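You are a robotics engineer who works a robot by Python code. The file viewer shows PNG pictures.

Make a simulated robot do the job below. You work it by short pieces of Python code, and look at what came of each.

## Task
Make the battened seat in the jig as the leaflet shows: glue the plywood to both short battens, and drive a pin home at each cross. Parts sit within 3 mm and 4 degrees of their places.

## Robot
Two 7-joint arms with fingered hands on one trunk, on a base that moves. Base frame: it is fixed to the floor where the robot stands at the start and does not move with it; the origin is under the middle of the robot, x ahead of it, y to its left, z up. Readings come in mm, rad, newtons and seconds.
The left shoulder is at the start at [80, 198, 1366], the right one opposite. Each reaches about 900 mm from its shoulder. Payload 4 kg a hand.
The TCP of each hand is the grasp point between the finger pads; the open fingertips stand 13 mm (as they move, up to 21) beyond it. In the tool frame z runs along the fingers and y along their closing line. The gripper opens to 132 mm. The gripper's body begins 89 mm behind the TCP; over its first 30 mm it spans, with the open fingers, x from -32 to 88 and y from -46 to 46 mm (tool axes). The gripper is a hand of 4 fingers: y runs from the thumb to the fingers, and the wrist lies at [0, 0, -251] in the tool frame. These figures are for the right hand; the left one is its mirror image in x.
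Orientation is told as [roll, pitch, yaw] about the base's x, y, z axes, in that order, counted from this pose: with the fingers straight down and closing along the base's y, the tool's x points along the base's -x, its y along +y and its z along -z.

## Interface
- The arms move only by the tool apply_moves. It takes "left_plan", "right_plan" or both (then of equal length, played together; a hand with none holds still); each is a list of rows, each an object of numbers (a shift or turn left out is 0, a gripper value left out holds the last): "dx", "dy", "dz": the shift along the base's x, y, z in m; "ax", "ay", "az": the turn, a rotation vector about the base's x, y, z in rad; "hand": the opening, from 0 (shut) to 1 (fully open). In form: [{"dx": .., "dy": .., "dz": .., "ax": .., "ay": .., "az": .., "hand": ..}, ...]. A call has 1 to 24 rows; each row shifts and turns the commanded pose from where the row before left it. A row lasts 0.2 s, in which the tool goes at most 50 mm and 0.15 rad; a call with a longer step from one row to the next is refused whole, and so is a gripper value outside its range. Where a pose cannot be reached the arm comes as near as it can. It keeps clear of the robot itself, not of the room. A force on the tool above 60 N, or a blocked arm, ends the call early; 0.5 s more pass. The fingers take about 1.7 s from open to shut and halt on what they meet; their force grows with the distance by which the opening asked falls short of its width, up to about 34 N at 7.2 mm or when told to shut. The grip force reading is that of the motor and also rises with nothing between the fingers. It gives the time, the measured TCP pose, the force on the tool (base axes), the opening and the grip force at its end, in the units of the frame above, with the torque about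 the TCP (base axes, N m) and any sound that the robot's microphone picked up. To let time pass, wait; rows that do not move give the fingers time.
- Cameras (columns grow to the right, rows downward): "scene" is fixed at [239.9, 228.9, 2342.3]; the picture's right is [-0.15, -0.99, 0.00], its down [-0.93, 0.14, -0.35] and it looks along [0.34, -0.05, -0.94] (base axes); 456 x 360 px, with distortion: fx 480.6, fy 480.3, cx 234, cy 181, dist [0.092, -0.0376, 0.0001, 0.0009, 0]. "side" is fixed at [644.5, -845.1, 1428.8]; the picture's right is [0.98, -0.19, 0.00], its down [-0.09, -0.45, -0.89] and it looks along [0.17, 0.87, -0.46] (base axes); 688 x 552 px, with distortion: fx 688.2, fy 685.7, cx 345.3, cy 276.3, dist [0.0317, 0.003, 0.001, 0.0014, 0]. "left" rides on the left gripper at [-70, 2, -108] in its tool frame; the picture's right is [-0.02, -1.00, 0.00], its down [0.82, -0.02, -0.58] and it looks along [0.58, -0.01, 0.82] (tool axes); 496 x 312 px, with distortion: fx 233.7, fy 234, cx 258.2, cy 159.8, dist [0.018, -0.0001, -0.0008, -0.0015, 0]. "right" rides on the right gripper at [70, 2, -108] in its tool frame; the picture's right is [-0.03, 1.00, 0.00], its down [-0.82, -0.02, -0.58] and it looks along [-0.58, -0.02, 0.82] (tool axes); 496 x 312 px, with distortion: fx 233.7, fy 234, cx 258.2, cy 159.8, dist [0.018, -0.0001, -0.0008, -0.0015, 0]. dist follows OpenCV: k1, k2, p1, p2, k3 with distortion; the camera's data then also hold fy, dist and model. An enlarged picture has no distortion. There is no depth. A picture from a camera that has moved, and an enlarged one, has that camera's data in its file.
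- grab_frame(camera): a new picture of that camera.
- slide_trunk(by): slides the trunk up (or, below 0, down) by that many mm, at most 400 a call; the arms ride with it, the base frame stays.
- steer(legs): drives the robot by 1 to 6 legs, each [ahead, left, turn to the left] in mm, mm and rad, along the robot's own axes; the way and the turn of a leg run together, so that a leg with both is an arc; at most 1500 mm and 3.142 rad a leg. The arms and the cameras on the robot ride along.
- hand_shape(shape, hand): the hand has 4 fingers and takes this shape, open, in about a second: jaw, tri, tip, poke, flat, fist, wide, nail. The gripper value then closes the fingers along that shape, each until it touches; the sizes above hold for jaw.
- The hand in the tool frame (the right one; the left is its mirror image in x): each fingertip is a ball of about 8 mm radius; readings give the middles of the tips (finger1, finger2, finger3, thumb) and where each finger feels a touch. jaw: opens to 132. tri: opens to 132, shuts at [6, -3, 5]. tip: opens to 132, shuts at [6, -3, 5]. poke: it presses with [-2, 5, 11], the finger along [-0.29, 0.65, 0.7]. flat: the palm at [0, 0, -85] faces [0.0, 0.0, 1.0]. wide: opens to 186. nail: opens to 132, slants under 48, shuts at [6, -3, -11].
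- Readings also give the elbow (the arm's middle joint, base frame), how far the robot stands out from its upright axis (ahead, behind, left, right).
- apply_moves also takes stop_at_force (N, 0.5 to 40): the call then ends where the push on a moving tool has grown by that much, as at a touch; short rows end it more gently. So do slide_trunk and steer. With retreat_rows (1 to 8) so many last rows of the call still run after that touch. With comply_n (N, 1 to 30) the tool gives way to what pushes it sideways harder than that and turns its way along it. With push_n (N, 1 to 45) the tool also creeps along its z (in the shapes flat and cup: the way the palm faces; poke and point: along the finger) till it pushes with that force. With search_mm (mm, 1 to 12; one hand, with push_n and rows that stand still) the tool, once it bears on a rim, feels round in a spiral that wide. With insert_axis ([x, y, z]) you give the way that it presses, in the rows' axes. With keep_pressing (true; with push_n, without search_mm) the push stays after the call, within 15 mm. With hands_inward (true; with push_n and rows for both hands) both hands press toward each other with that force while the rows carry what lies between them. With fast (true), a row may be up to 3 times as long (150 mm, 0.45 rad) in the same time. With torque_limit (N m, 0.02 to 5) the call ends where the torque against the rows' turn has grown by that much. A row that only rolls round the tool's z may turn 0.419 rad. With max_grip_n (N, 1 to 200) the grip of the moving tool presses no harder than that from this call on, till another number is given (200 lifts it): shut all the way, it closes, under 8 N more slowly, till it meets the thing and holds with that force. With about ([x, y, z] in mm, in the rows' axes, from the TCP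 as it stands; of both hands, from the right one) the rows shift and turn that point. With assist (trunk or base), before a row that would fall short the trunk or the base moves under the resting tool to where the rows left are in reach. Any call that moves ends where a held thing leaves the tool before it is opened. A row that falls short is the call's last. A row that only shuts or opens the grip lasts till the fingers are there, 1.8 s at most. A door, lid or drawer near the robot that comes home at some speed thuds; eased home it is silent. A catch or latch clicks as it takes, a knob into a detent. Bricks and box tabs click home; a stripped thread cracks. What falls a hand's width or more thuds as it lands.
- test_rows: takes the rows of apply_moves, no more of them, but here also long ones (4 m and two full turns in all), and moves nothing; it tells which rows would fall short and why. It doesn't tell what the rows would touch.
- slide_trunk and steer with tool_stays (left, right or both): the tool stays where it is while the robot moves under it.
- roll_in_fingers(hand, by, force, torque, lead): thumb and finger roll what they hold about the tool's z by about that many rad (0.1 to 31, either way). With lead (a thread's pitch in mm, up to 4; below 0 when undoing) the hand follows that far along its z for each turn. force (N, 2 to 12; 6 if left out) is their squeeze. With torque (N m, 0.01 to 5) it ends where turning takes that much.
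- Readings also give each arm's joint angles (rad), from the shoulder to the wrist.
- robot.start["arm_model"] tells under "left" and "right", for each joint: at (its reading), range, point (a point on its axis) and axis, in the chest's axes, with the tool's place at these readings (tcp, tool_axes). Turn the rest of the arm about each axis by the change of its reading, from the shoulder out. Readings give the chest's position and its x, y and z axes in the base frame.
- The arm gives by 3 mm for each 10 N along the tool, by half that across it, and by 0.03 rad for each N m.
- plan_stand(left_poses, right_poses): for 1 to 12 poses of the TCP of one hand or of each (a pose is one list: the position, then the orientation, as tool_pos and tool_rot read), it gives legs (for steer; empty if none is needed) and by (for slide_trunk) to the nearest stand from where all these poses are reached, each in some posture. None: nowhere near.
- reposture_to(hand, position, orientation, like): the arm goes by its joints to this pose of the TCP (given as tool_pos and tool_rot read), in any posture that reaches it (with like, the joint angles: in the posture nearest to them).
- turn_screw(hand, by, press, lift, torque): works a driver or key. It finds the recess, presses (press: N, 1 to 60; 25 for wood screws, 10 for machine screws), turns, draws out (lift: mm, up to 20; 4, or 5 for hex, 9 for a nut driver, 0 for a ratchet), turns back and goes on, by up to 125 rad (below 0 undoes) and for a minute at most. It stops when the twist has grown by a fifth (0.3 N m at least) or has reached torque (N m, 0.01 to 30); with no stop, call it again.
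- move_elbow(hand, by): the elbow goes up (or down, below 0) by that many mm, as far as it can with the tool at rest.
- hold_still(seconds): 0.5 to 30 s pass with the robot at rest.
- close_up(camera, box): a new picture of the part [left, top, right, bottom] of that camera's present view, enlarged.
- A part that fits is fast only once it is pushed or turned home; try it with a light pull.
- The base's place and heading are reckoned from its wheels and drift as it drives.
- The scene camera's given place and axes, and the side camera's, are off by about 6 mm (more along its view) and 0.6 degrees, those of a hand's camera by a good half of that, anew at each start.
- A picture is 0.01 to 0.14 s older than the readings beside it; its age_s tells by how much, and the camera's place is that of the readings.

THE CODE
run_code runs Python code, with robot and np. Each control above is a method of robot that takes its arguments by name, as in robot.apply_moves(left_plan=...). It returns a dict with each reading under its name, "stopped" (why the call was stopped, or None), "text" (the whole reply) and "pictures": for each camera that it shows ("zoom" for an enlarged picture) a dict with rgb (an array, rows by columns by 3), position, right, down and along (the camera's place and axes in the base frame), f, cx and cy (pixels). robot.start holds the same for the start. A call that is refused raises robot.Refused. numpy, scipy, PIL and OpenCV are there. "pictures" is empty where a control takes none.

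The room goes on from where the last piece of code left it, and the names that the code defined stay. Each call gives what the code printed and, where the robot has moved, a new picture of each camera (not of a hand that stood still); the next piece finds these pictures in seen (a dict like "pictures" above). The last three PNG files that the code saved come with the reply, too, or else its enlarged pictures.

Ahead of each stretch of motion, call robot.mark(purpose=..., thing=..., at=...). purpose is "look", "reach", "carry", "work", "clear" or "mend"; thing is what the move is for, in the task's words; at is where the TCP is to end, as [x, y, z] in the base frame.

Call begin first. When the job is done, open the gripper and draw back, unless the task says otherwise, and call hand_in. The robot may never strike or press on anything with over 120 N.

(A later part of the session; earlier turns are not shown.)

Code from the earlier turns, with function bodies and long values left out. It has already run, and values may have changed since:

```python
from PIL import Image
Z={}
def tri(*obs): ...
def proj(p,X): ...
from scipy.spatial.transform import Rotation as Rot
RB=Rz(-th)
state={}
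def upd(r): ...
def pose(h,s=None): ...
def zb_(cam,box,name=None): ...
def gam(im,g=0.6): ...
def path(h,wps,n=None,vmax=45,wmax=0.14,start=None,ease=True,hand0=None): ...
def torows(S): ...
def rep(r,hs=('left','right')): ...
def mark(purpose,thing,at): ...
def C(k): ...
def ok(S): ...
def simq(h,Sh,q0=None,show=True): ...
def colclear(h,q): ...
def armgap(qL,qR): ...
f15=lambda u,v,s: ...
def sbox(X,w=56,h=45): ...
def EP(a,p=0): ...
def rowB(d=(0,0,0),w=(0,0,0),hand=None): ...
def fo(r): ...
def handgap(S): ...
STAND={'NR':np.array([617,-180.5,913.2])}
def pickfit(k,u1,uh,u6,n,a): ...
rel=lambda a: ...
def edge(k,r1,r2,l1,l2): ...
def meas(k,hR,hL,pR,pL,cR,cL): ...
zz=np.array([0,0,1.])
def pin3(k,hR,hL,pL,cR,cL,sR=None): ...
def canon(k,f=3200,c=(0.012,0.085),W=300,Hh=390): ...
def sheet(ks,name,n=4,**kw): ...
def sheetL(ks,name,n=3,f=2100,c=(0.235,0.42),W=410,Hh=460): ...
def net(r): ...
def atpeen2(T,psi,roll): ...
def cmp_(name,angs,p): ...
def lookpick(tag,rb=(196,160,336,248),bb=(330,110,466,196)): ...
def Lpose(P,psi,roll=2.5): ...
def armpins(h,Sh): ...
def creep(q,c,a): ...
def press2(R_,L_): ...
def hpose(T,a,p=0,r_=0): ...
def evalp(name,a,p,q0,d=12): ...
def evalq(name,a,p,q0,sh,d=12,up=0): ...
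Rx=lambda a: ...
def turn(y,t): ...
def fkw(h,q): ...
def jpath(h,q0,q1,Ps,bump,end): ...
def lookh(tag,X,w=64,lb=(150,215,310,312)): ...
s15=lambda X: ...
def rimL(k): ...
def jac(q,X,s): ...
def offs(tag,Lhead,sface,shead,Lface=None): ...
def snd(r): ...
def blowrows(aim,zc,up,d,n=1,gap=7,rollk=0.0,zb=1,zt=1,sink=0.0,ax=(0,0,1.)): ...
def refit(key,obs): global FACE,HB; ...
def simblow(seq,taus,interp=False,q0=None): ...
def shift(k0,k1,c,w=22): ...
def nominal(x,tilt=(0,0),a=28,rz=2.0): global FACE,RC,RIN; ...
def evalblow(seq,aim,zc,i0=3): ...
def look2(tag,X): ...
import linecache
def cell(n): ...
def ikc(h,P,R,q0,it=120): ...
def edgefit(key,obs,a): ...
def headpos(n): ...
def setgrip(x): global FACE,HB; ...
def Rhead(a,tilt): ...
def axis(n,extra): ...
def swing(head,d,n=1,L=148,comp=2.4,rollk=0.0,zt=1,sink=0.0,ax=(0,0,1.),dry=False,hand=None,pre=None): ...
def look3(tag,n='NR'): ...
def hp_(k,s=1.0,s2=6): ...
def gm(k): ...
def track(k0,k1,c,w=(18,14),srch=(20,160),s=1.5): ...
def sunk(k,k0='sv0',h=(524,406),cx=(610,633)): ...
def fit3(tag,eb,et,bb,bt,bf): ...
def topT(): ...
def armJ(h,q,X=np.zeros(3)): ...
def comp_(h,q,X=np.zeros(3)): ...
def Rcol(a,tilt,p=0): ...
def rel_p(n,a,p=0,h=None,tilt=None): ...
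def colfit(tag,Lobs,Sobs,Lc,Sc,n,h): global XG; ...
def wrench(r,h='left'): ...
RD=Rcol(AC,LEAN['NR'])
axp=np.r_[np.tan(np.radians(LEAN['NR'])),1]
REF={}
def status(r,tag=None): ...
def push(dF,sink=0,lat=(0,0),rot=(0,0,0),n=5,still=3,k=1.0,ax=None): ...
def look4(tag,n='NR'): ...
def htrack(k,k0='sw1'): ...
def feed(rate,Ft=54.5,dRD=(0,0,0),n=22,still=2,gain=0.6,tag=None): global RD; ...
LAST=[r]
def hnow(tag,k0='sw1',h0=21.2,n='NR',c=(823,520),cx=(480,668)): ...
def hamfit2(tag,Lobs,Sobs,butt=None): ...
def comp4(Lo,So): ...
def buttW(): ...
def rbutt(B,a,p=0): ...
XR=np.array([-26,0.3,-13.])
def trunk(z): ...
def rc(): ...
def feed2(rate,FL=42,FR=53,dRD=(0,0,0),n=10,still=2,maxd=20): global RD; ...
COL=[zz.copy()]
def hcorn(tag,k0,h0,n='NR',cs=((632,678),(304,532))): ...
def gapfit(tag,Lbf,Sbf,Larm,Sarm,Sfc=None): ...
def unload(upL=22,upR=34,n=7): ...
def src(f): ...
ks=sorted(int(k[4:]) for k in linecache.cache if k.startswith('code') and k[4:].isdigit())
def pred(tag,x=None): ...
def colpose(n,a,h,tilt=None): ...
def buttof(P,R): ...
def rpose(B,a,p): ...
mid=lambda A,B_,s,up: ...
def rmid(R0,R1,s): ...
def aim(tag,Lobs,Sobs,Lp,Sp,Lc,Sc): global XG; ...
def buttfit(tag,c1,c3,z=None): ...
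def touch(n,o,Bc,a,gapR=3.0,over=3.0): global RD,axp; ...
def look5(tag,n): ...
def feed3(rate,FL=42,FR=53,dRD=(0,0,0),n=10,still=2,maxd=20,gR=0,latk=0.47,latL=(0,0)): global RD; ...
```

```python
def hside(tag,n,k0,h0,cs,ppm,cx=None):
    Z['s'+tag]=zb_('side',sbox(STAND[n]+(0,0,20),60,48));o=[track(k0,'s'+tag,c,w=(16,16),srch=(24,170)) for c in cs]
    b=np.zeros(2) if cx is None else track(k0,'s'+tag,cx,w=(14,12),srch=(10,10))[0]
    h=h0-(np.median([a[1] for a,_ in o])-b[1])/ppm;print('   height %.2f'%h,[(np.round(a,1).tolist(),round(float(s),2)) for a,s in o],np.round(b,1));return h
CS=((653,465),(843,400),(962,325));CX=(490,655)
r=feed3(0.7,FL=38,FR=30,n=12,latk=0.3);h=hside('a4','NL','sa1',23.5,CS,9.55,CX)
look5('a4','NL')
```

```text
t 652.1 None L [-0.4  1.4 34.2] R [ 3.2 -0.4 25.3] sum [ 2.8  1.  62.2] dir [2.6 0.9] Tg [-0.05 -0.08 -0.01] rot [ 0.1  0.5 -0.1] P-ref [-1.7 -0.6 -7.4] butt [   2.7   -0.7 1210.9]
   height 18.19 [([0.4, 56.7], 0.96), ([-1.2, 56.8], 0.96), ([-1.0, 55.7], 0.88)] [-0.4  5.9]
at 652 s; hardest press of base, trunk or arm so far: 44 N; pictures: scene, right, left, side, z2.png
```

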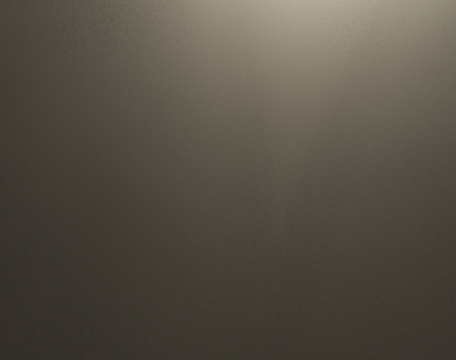

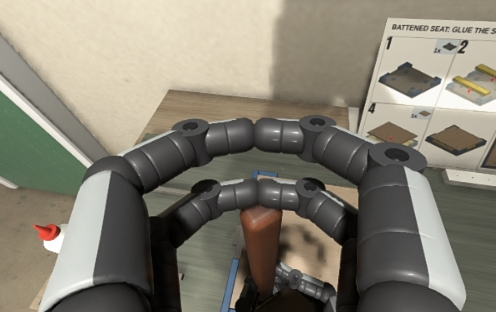

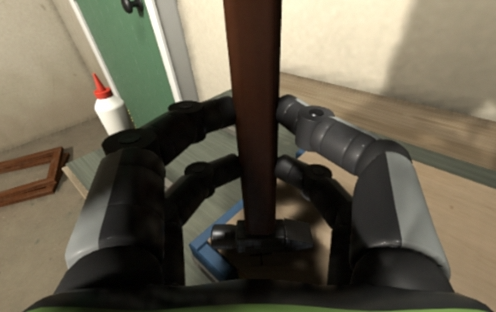

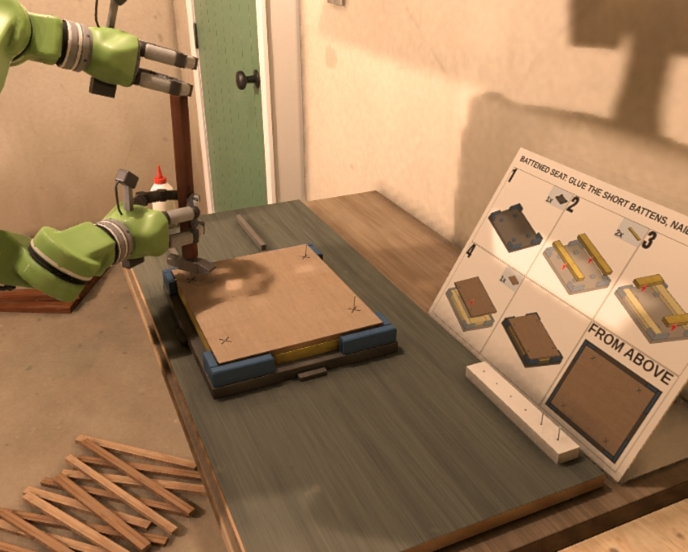

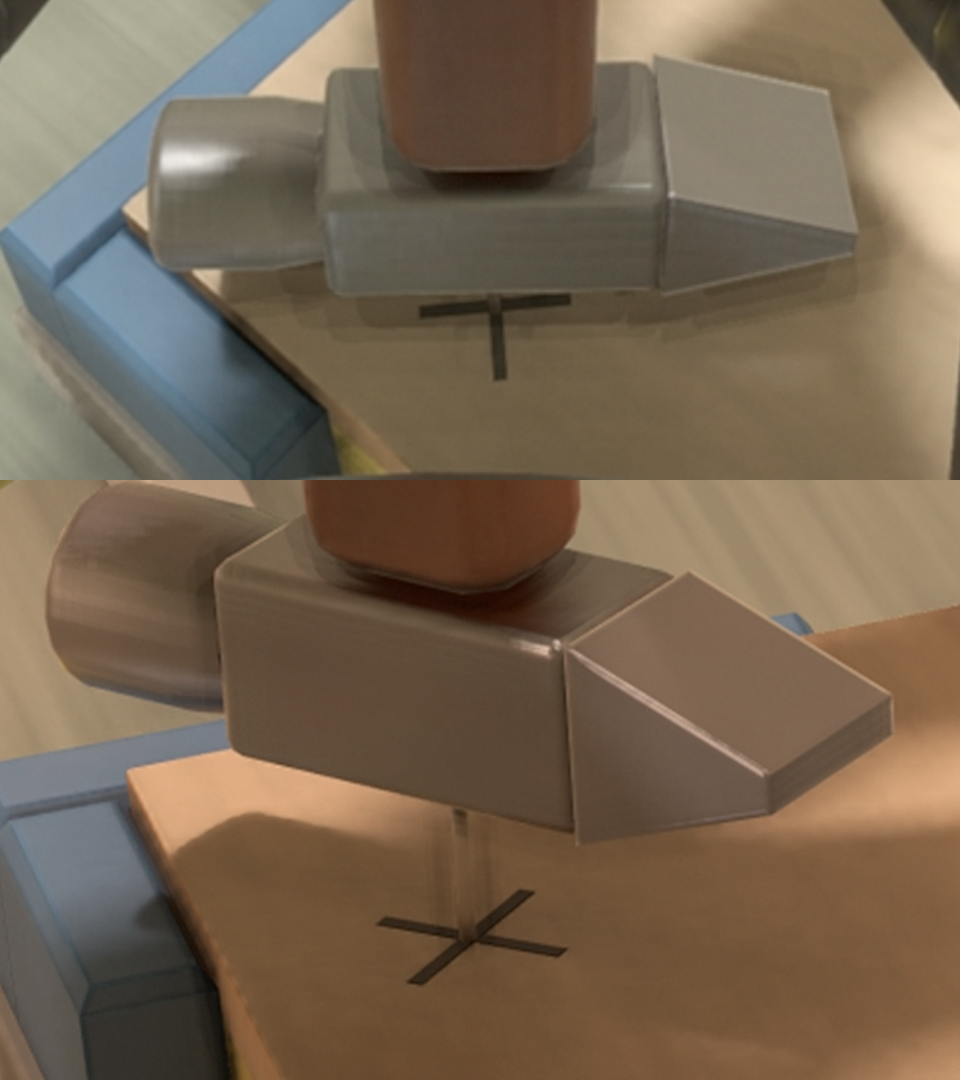

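```python
r=feed3(1.3,FL=40,FR=42,n=14,dRD=(-0.1,-0.9,0),latk=0.3);h=hside('a5','NL','sa4',h,((653,523),(843,457),(962,381)),9.55,CX)
if not r['stopped'] and h>10:
    r=feed3(1.1,FL=41,FR=48,n=16,dRD=(-0.1,-1.2,0),latk=0.3);h=hside('a5','NL','sa4',18.19,((653,523),(843,457),(962,381)),9.55,CX)
look5('a5','NL')
```

```text
t 655.4 None L [-3.1  0.4 38.9] R [ 4.9  0.3 40.9] sum [ 1.8  0.7 82.5] dir [1.3 0.5] Tg [ 0.02 -0.14 -0.01] rot [-0.   0.7 -0.3] P-ref [ -2.9  -0.7 -12.6] butt [   1.4    0.3 1205.6]
   height 12.96 [([1.3, 50.3], 0.93), ([-2.0, 49.5], 0.93), ([-1.0, 46.6], 0.78)] [-0.6 -0.4]
t 659.4 None L [-4.9 -0.9 39.3] R [ 4.4 -0.2 49.9] sum [-0.5 -1.1 91.8] dir [-0.3 -0.7] Tg [ 0.06 -0.15  0.01] rot [ 0.1  0.3 -0.2] P-ref [ -2.4   0.1 -16.8] butt [  -0.3   -1.3 1203.5]
   height 9.56 [([-12.3, 122.5], 0.77), ([-7.2, 82.6], 0.92), ([-5.1, 76.6], 0.79)] [-0.8  0.1]
at 660 s; hardest press of base, trunk or arm so far: 44 N; pictures: scene, right, left, side, z2.png
```

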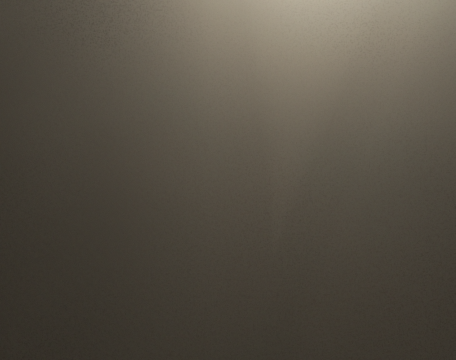

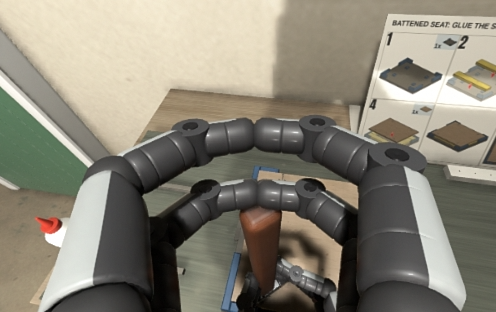

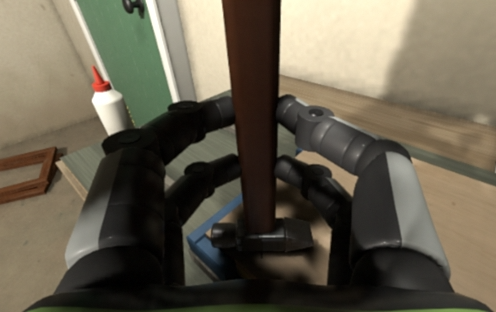

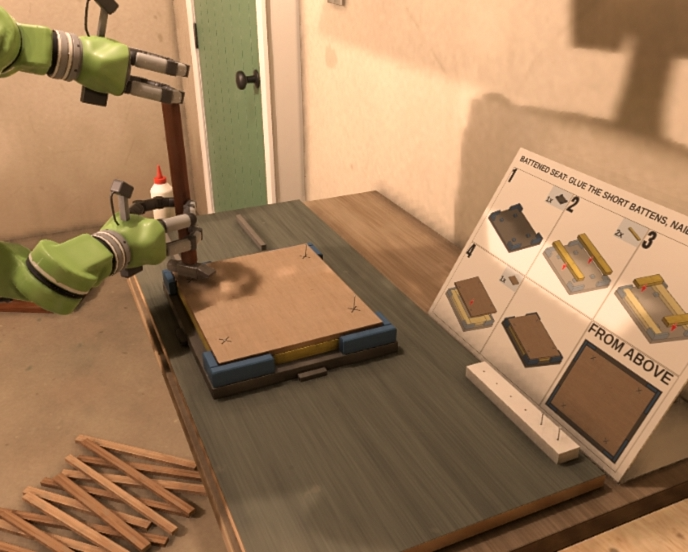

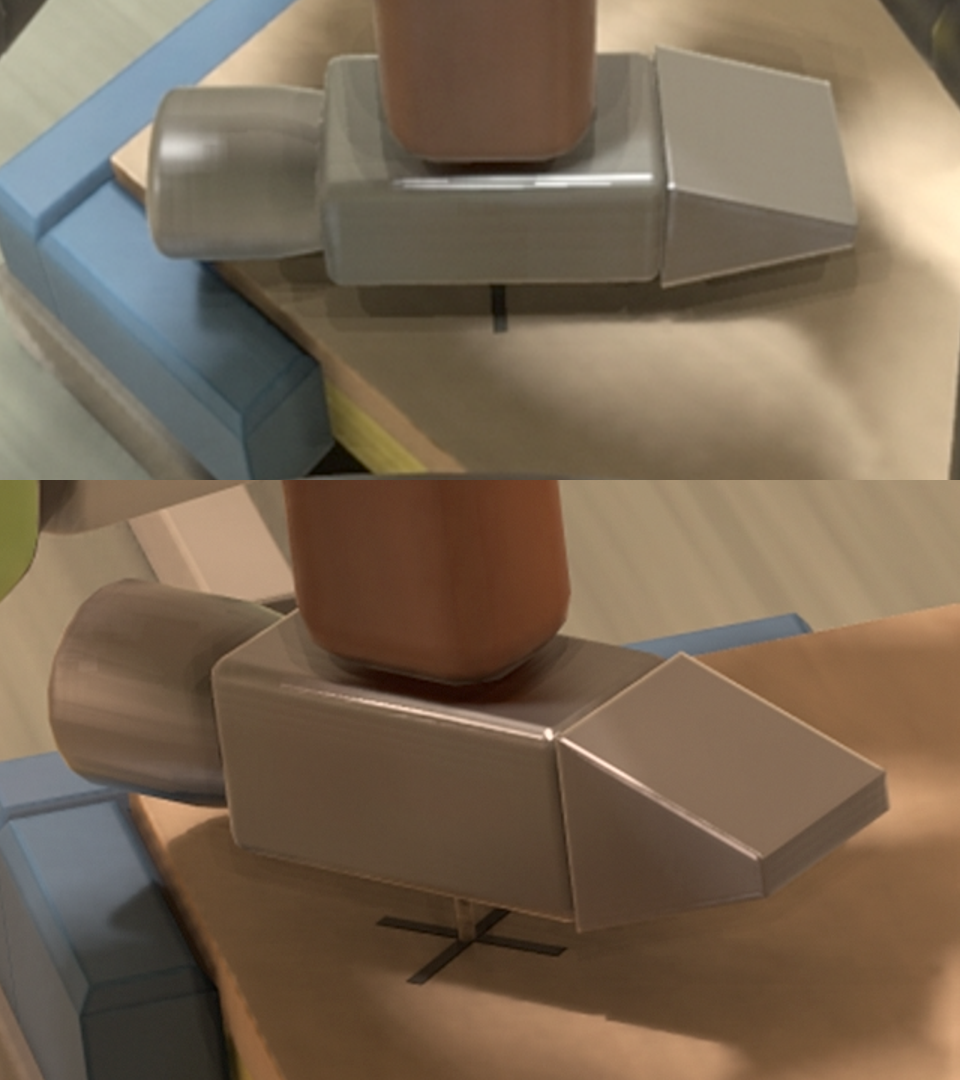

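```python
CS=((653,610),(832,538),(956,453),(310,527))
r=feed3(0.7,FL=43,FR=52,n=22,dRD=(0,-0.3,0),latk=0.47);h=hside('a6','NL','sa5',9.1,CS,9.55)
look5('a6','NL')
```

```text
t 665.3 None L [-1.8  1.8 41.6] R [ 2.6  0.  52.3] sum [ 0.8  1.9 96.6] dir [0.5 1.1] Tg [-0.01 -0.04 -0.02] rot [-0.2  0.2  0.1] P-ref [ -3.2  -1.  -21.8] butt [   0.2   -0.2 1198.7]
   height 6.20 [([-8.0, 4.2], 0.49), ([-6.2, 28.2], 0.97), ([-7.4, 27.3], 0.89), ([-6.0, 33.9], 0.85)] [0. 0.]
at 665 s; hardest press of base, trunk or arm so far: 44 N; pictures: scene, right, left, side, z2.png
```

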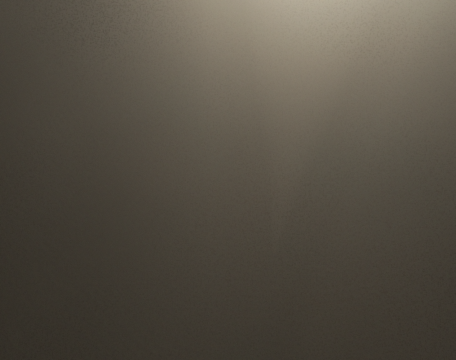

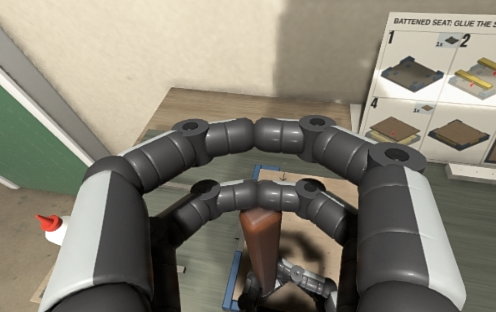

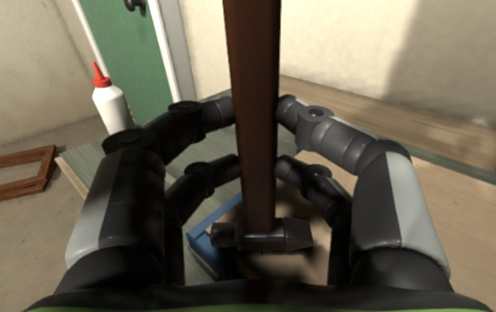

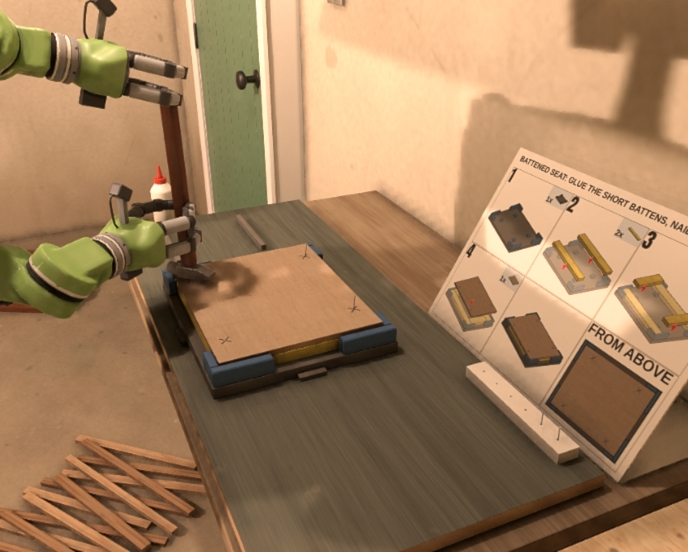

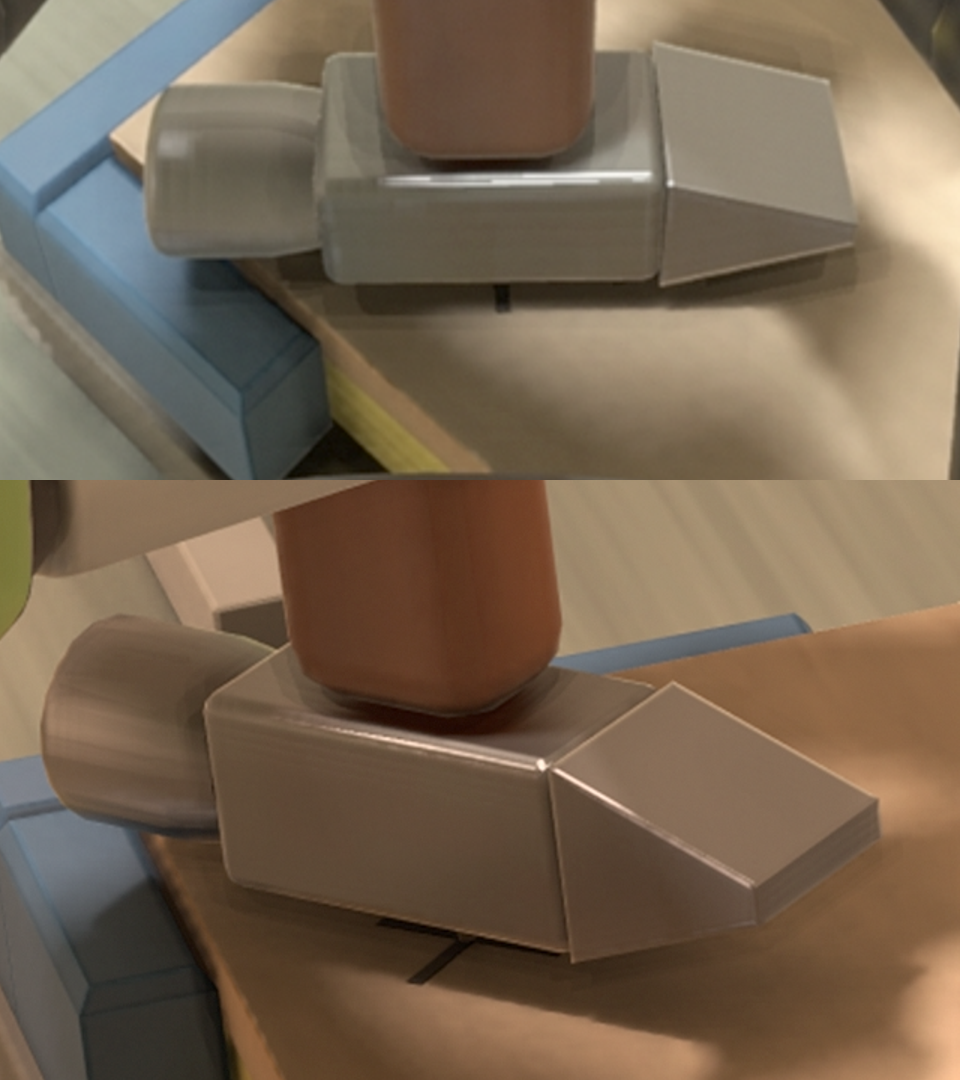

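```python
CS=((828,566),(950,480),(230,415),(622,446))
hs=[5.9]
for i in range(2):
    r=feed3(0.55,FL=43,FR=52,n=20,latk=0.47);hs.append(hside('a7','NL','sa6',5.9,CS,9.55))
    if r['stopped'] or hs[-2]-hs[-1]<0.8: break
look5('a7','NL')
```

```text
t 669.8 None L [ 0.3  0.7 41.4] R [ 1.9  0.1 51.2] sum [ 2.1  0.8 95.2] dir [1.3 0.5] Tg [-0.02 -0.01  0.01] rot [ 0.1  0.3 -0.1] P-ref [ -4.4  -0.3 -26.2] butt [  -0.1    1.1 1197.5]
   height 2.71 [([-6.0, 30.9], 0.95), ([-5.7, 30.9], 0.86), ([-3.9, 26.7], 0.92), ([-5.1, 30.0], 0.97)] [0. 0.]
t 674.4 None L [ 0.1  0.6 42.8] R [ 1.3  0.2 51.4] sum [ 1.4  0.8 96.9] dir [0.8 0.5] Tg [-0.01  0.05 -0.  ] rot [ 0.1  0.2 -0.1] P-ref [ -4.3  -0.4 -27.5] butt [  -0.8   -0.2 1193.8]
   height 0.72 [([-10.8, 50.0], 0.93), ([-9.8, 50.1], 0.76), ([-7.0, 44.5], 0.92), ([-8.7, 48.9], 0.95)] [0. 0.]
at 674 s; hardest press of base, trunk or arm so far: 44 N; pictures: scene, right, left, side, z2.png
```

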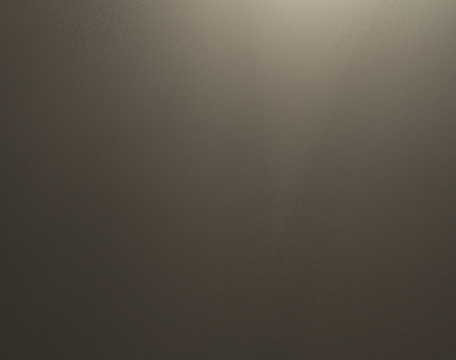

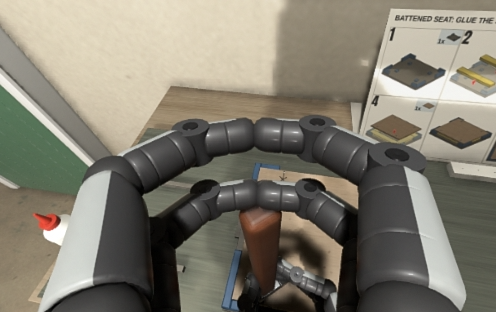

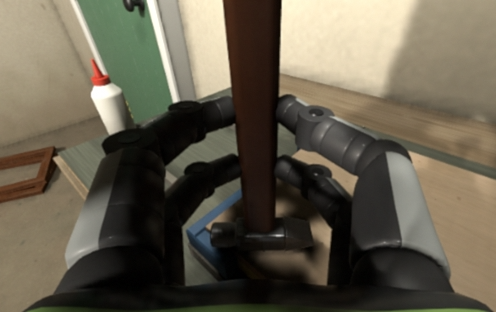

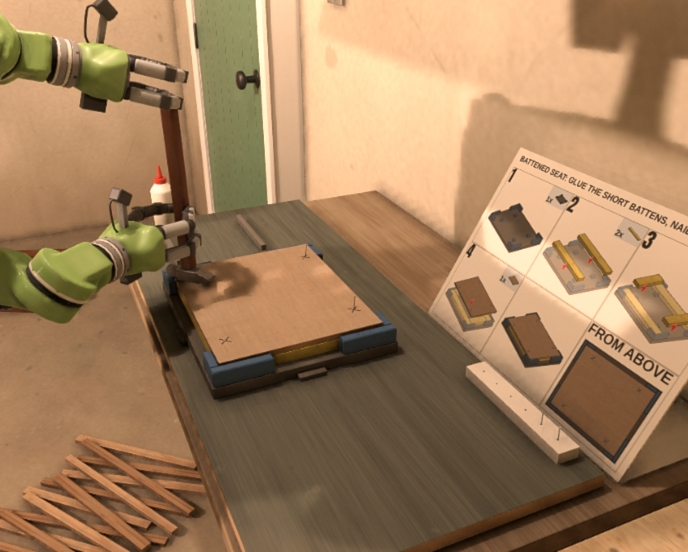

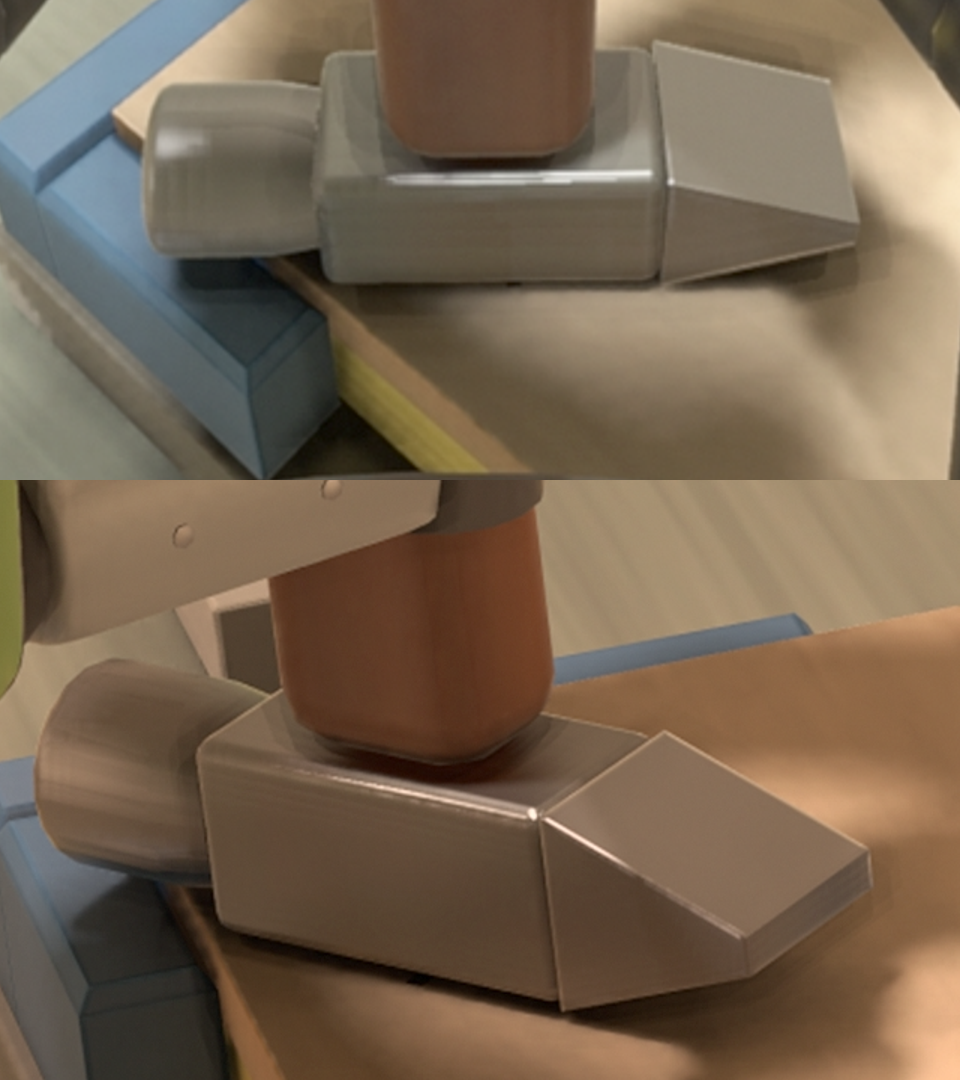

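```python
def gap5(tag,Lbf,Sbf,Larm,Sarm,Sfar=None):
    ql,qs=C('L'+tag),C('s'+tag)
    a,e1=tri((ql,*f15(Lbf[0]+200,Lbf[1]+120,2.5)),(qs,*f15(Sbf[0]+72,Sbf[1]-320,1.5)));b,e2=tri((ql,*f15(Larm[0]+200,Larm[1]+120,2.5)),(qs,*f15(Sarm[0]+72,Sarm[1]-320,1.5)))
    print(tag,'bf',np.round(a,1),e1,'arm end',np.round(b,1),e2,'bf above wood %.2f'%(a-b)[2])
gap5('a1',(660,306),(580,785),(494,417),(415,977))
gap5('a4',(663,293),(580,844),(501,379),(415,983))
gap5('a5',(663,287),(579,931),(501,332),(415,983))
gap5('a6',(661,287),(572,963),(503,311),(415,983))
gap5('a7',(663,287),(561,1011),(513,286),(415,983))
Z['sa7z']=zb_('side',sbox(STAND['NL']+(0,0,4),40,32));Image.fromarray(gam(Z['sa7z']['rgb'],0.55)).resize((1032,828),Image.BICUBIC).save('z3.png')
```

```text
a1 bf [625.9  -3.7 937.4] [0.5, 0.5] arm end [611.5  11.1 913.5] [0.5, 0.5] bf above wood 23.86
a4 bf [625.5  -3.2 931.2] [0.7, 0.7] arm end [611.8  11.5 912.8] [0.7, 0.7] bf above wood 18.46
a5 bf [624.8  -3.6 922.9] [1.2, 1.2] arm end [612.2  11.1 913.3] [1.2, 1.2] bf above wood 9.62
a6 bf [623.7  -3.8 919.7] [1.0, 1.0] arm end [612.   11.  913.3] [1.1, 1.1] bf above wood 6.45
a7 bf [621.9  -3.6 914.8] [0.7, 0.7] arm end [611.5  10.7 913.3] [0.6, 0.6] bf above wood 1.53
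at 674 s; hardest press of base, trunk or arm so far: 44 N; pictures: z3.png
```

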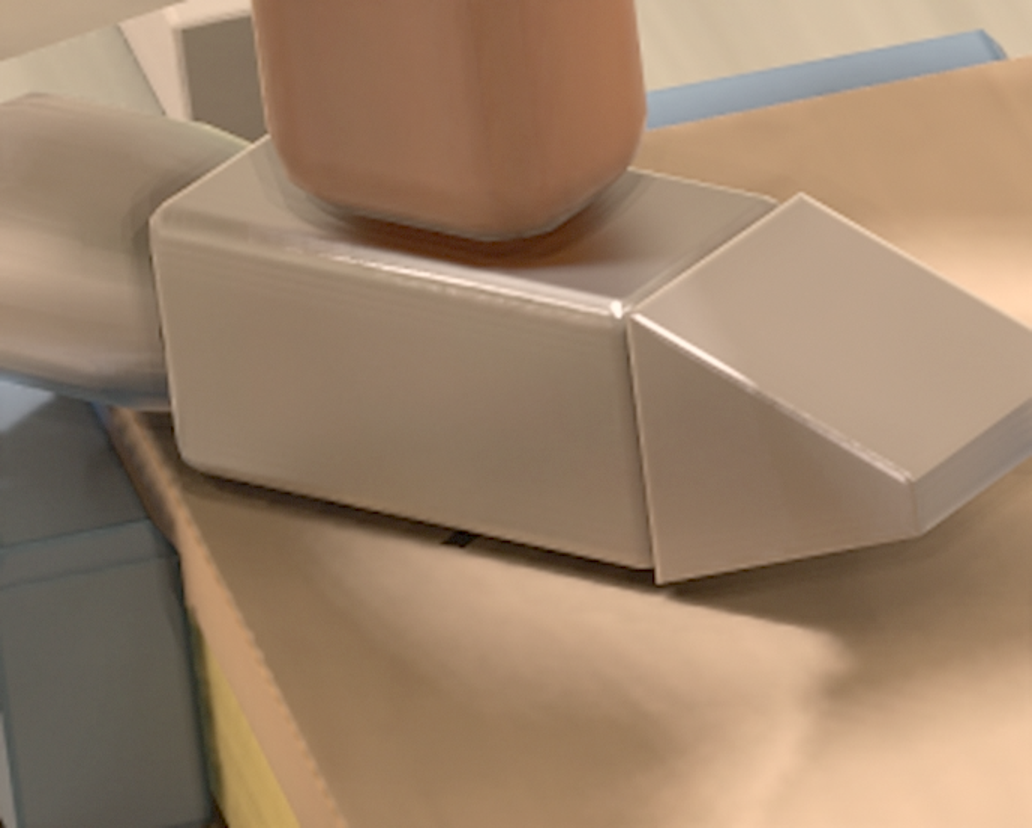

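```python
r=feed3(0.3,FL=43,FR=52,n=13,latk=0.47);h=hside('a8','NL','sa7',1.3,((818,616),(940,530),(222,460),(613,496)),9.55)
look5('a8','NL')
```

```text
t 677.5 None L [-0.6 -0.7 43.9] R [ 1.3  0.8 53.8] sum [  0.7   0.2 100.4] dir [0.4 0.1] Tg [-0.    0.04  0.01] rot [ 0.2  0.1 -0.2] P-ref [ -4.3  -0.1 -27.7] butt [  -0.8    0.1 1193.7]
   height 1.32 [([-2.6, -0.1], 0.98), ([-2.3, -0.0], 0.94), ([-1.5, -0.2], 0.94), ([-2.3, -0.3], 0.97)] [0. 0.]
at 678 s; hardest press of base, trunk or arm so far: 44 N; pictures: scene, side, z2.png
```

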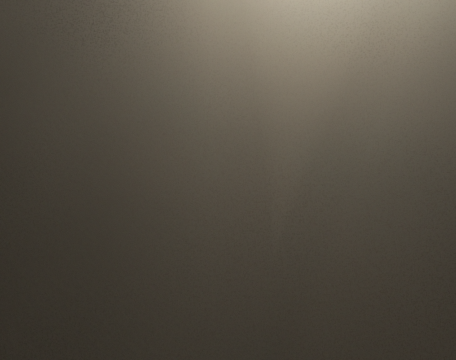

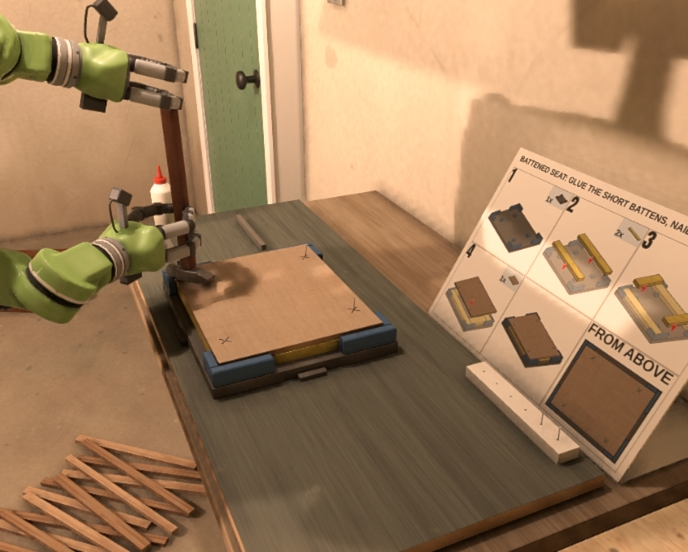

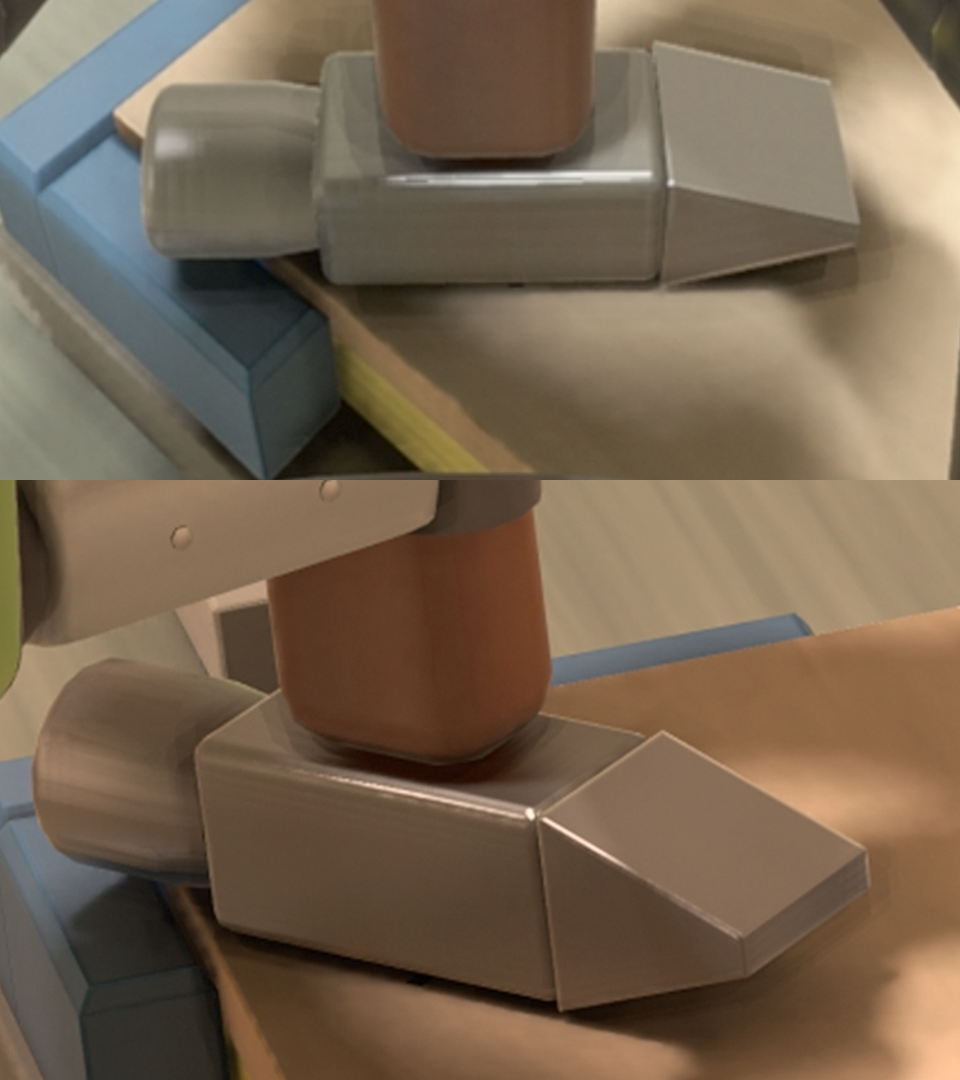

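```python
import re
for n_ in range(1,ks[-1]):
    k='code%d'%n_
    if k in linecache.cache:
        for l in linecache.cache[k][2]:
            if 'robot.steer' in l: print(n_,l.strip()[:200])
print(state['robot x, y, heading'],RB[0],state['stands out'])
qL=np.array(state['left_joint angles']);qR=np.array(state['right_joint angles'])
x=hamfit2('a8',{k:(u+200,v+120) for k,(u,v) in dict(eb=(829,79),bb=(654,41),bt=(668,185),et=(859,223),bf=(663,287)).items()},{k:(u+72,v-320) for k,(u,v) in dict(eb=(865,848),bb=(662,731),bt=(540,820),et=(743,936),bf=(559,1011)).items()})
SH=np.array([198.,0,0])
for n,als,ars in(('FL',(42,50),((10,20),(10,14),(20,20))),('FR',(26,32),((0,16),(0,12),(-6,14)))):
  for a in als:
    P,R=colpose(n,a,23.4);P=P-SH;q,e=ikc('left',P,R,qL);Cm,Cw=comp_('left',q);P2,R2=colpose(n,a,1,(0,0));P2=P2-SH;q2,e2=ikc('left',P2,R2,q)
    print(n,a,np.round(q,2).tolist(),np.round(q2,2).tolist(),'e %.3f %.3f'%(e,e2),'col',round(colclear('left',q)),round(colclear('left',q2)),'creep',np.round(Cm@zz,2))
    B=buttof(P,R);B2=buttof(P2,R2)
    for ar,p_ in ars:
        Pb,Rb=rpose(B,ar,p_);qr,er=ikc('right',Pb,Rb,qR);C2,_=comp_('right',qr,XR);Pb2,Rb2=rpose(B2,ar,p_);qr2,er2=ikc('right',Pb2,Rb2,qr)
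        print('     R',ar,p_,np.round(qr,2).tolist(),'e %.3f %.3f'%(er,er2),'col',round(colclear('right',qr)),round(colclear('right',qr2)),'gap',round(armgap(q,qr)),round(armgap(q2,qr2)),'creep',np.round(C2@zz,2))
```

```text
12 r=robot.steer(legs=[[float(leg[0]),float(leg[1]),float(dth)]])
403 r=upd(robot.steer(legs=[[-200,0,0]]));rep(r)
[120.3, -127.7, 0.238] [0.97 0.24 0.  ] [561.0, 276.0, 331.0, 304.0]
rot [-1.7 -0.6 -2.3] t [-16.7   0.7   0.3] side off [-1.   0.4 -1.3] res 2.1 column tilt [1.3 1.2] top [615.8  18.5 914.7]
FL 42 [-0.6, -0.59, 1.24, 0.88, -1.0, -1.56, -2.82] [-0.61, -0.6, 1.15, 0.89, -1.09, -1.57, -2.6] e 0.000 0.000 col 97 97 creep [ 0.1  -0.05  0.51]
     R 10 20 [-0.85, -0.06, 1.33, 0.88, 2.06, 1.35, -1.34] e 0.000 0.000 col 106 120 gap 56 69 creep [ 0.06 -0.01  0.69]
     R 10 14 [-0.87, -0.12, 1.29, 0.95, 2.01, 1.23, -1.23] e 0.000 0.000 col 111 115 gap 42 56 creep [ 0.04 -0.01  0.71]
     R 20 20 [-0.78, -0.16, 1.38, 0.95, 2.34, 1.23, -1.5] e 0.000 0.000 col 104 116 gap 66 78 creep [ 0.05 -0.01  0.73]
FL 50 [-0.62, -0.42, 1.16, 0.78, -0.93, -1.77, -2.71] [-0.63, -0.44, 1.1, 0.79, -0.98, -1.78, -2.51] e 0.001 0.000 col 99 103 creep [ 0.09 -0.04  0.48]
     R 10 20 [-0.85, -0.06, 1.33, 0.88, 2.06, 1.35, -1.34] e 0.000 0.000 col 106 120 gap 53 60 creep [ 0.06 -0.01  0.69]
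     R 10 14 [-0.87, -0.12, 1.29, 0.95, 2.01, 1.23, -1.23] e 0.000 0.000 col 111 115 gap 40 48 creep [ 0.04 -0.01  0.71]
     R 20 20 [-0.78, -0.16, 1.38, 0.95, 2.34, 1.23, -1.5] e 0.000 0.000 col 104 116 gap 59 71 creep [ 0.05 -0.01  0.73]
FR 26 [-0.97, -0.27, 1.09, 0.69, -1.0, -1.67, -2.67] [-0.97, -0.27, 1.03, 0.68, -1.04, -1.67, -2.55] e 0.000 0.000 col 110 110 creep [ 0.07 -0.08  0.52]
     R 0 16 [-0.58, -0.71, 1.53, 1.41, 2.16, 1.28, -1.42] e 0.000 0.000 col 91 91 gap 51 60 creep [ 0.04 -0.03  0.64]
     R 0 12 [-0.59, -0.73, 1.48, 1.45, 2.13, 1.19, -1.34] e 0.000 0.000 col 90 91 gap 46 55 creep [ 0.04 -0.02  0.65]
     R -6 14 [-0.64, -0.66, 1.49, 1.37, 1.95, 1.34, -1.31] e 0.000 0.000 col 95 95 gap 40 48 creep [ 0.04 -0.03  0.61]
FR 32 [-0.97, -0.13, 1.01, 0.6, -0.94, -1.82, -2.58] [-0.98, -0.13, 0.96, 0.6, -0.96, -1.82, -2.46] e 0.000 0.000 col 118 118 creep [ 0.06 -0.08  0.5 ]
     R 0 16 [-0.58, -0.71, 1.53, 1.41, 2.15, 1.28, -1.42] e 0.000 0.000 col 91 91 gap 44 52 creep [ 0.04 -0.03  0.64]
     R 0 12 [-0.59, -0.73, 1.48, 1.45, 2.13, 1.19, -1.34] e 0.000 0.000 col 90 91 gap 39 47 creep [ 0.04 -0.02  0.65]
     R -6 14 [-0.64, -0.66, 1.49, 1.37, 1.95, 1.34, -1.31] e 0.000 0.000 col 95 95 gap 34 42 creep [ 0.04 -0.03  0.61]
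at 678 s; hardest press of base, trunk or arm so far: 44 N; pictures: none, as the robot has not moved
```

```python
XG=np.r_[np.radians([-1.5,-0.4,-2.1]),-12.3,0.3,0.7];setgrip(XG)
def unload_rows(n=7):
    r=LAST[0];F,_=wrench(r);F2,_=wrench(r,'right');dL=-(F[2]+2.65);dR=-F2[2]
    Cm,Cw=comp_('left',np.array(state['left_joint angles']));C2,_=comp_('right',np.array(state['right_joint angles']),XR);tR,tw=trunk(1210);tL,_=trunk(1020)
    l1=-Cm@zz*dL-tL*(dL+dR);w1=-Cw@zz*dL-tw*(dL+dR);r1=-C2@zz*dR-tR*(dL+dR)
    p1=np.sin(np.pi*(np.arange(n)+0.5)/(n+2.5));p1/=p1.sum()
    return [rowB(l1*a,w1*a) for a in p1],[rowB(r1*a) for a in p1]
def follow(SL,Rr0,Rr1,off0,off1,lead=2.5):
    "right hand samples over the butt"
    c=np.r_[0,np.cumsum([np.linalg.norm(b[0]-a[0])+1e-6 for a,b in zip(SL[:-1],SL[1:])])];out=[]
    for (P_,R_,g),s in zip(SL,c/c[-1]):
        Rs=rmid(Rr0,Rr1,s);s2=min(1,s*lead);out.append((buttof(P_,R_)+off0*(1-s2)+off1*s2-Rs@XR,Rs,0.0))
    return out
AL,AR,PR_=42,16,20
Pl,Rl=colpose('FL',AL,23.4+20);Pl=Pl-(200,0,0)
P0,R0=pose('left');P0=P0+(0,0,3.5);Pr0,Rr0=pose('right');rc0=rc()+(0,0,4.5)
SL=path('left',[(P0+(0.5,0,14),R0),(Pl,Rl)],n=7,hand0=0.0,start=(P0,R0),vmax=12,wmax=0.04)
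SR=follow(SL,Rr0,EP(AR,PR_),rc0-buttof(P0,R0),np.array([0,1.5,16.]),lead=4)
S={'left':SL,'right':SR};QL=simq('left',SL);QR=simq('right',SR)
ag=[round(armgap(a,b)) for a,b in zip(QL,QR)];print('col',min(round(colclear('left',q)) for q in QL),min(round(colclear('right',q)) for q in QR),'arms',ag,'hands',handgap(S))
print([np.round(s[0]+s[1]@topT(),1).tolist() for s in SL],[np.round(s[0]+s[1]@XR-buttof(l[0],l[1]),1).tolist() for s,l in zip(SR,SL)])
Lu,Ru=unload_rows()
if min(ag)>45 and ok(S):
    mark('clear','near left pin driven home: lift the hammer',Pl)
    r=upd(robot.apply_moves(left_plan=Lu+torows(SL),right_plan=Ru+torows(SR)));LAST[0]=r;rep(r);print(np.round(pose('left')[0]-Pl,1),np.round(rc()-buttW(),1))
    Z['La9']=zb_('left',[160,195,340,304]);Image.fromarray(gam(Z['La9']['rgb'],0.75)).resize((1240,780),Image.BICUBIC).save('z2.png')
    Z['sa9z']=zb_('side',sbox(STAND['NL'],24,19));Image.fromarray(gam(Z['sa9z']['rgb'],0.6)).resize((1032,828),Image.BICUBIC).save('z3.png')
```

```text
left end [-0.6, -0.61, 1.28, 0.91, -0.99, -1.57, -2.87] min [-0.61, -0.65, 1.16, 0.9, -1.09, -1.57, -2.87] max [-0.6, -0.61, 1.28, 0.94, -0.99, -1.56, -2.61] err 0.001
right end [-0.81, -0.06, 1.4, 0.9, 2.21, 1.35, -1.5] min [-0.95, -0.14, 1.31, 0.9, 1.95, 1.35, -1.5] max [-0.81, -0.06, 1.4, 0.95, 2.21, 1.38, -1.24] err 0.0
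col 94 102 arms [66, 68, 74, 73, 71, 69, 67, 66] hands [-6 -2  6  6  6  6  6  6]
[[615.1, 19.0, 914.2], [615.1, 19.0, 918.5], [615.5, 19.0, 926.5], [614.2, 19.4, 934.9], [614.4, 18.6, 942.7], [616.3, 16.9, 949.9], [618.4, 15.1, 954.5], [619.6, 14.2, 956.6]] [[1.1, 3.7, 3.5], [0.7, 2.9, 7.9], [0.0, 1.5, 16.0], [0.0, 1.5, 16.0], [0.0, 1.5, 16.0], [0.0, 1.5, 16.0], [0.0, 1.5, 16.0], [0.0, 1.5, 16.0]]
t 681.0 stopped None
left [ 626.89    8.9  1058.1 ] rpy [ 54.37 -80.96 -13.44] F [-0.02 -0.1  -2.2 ] T [-0.0, 0.03, -0.01] gap 20.7 grip 34.2 q [-0.628, -0.646, 1.279, 0.949, -0.993, -1.614, -2.822]
right [ 673.8    16.14 1267.3 ] rpy [   0.57   68.3  -163.5 ] F [-0.    0.82 -0.8 ] T [0.0, -0.02, -0.02] gap 0.3 grip 6.0 q [-0.833, -0.084, 1.431, 0.922, 2.183, 1.415, -1.529]
  > left_touch: [[-18.7, 13.1, 3.6], [17.9, 10.9, 3.6], [19.1, -13.3, 3.6], [-18.8, -10.6, 4.3]]
  > left joints allow a turn about the tool's z of: [0.349, -5.934]
  > right joints allow a turn about the tool's z of: [4.712, -1.571]
  > hardest press of base, trunk or arm so far: 44 N
  > stops so far: 3
[-1.1  2.  -3.4] [ 3.5  2.9 16.1]
at 681 s; hardest press of base, trunk or arm so far: 44 N; pictures: scene, right, left, side, z2.png, z3.png
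```

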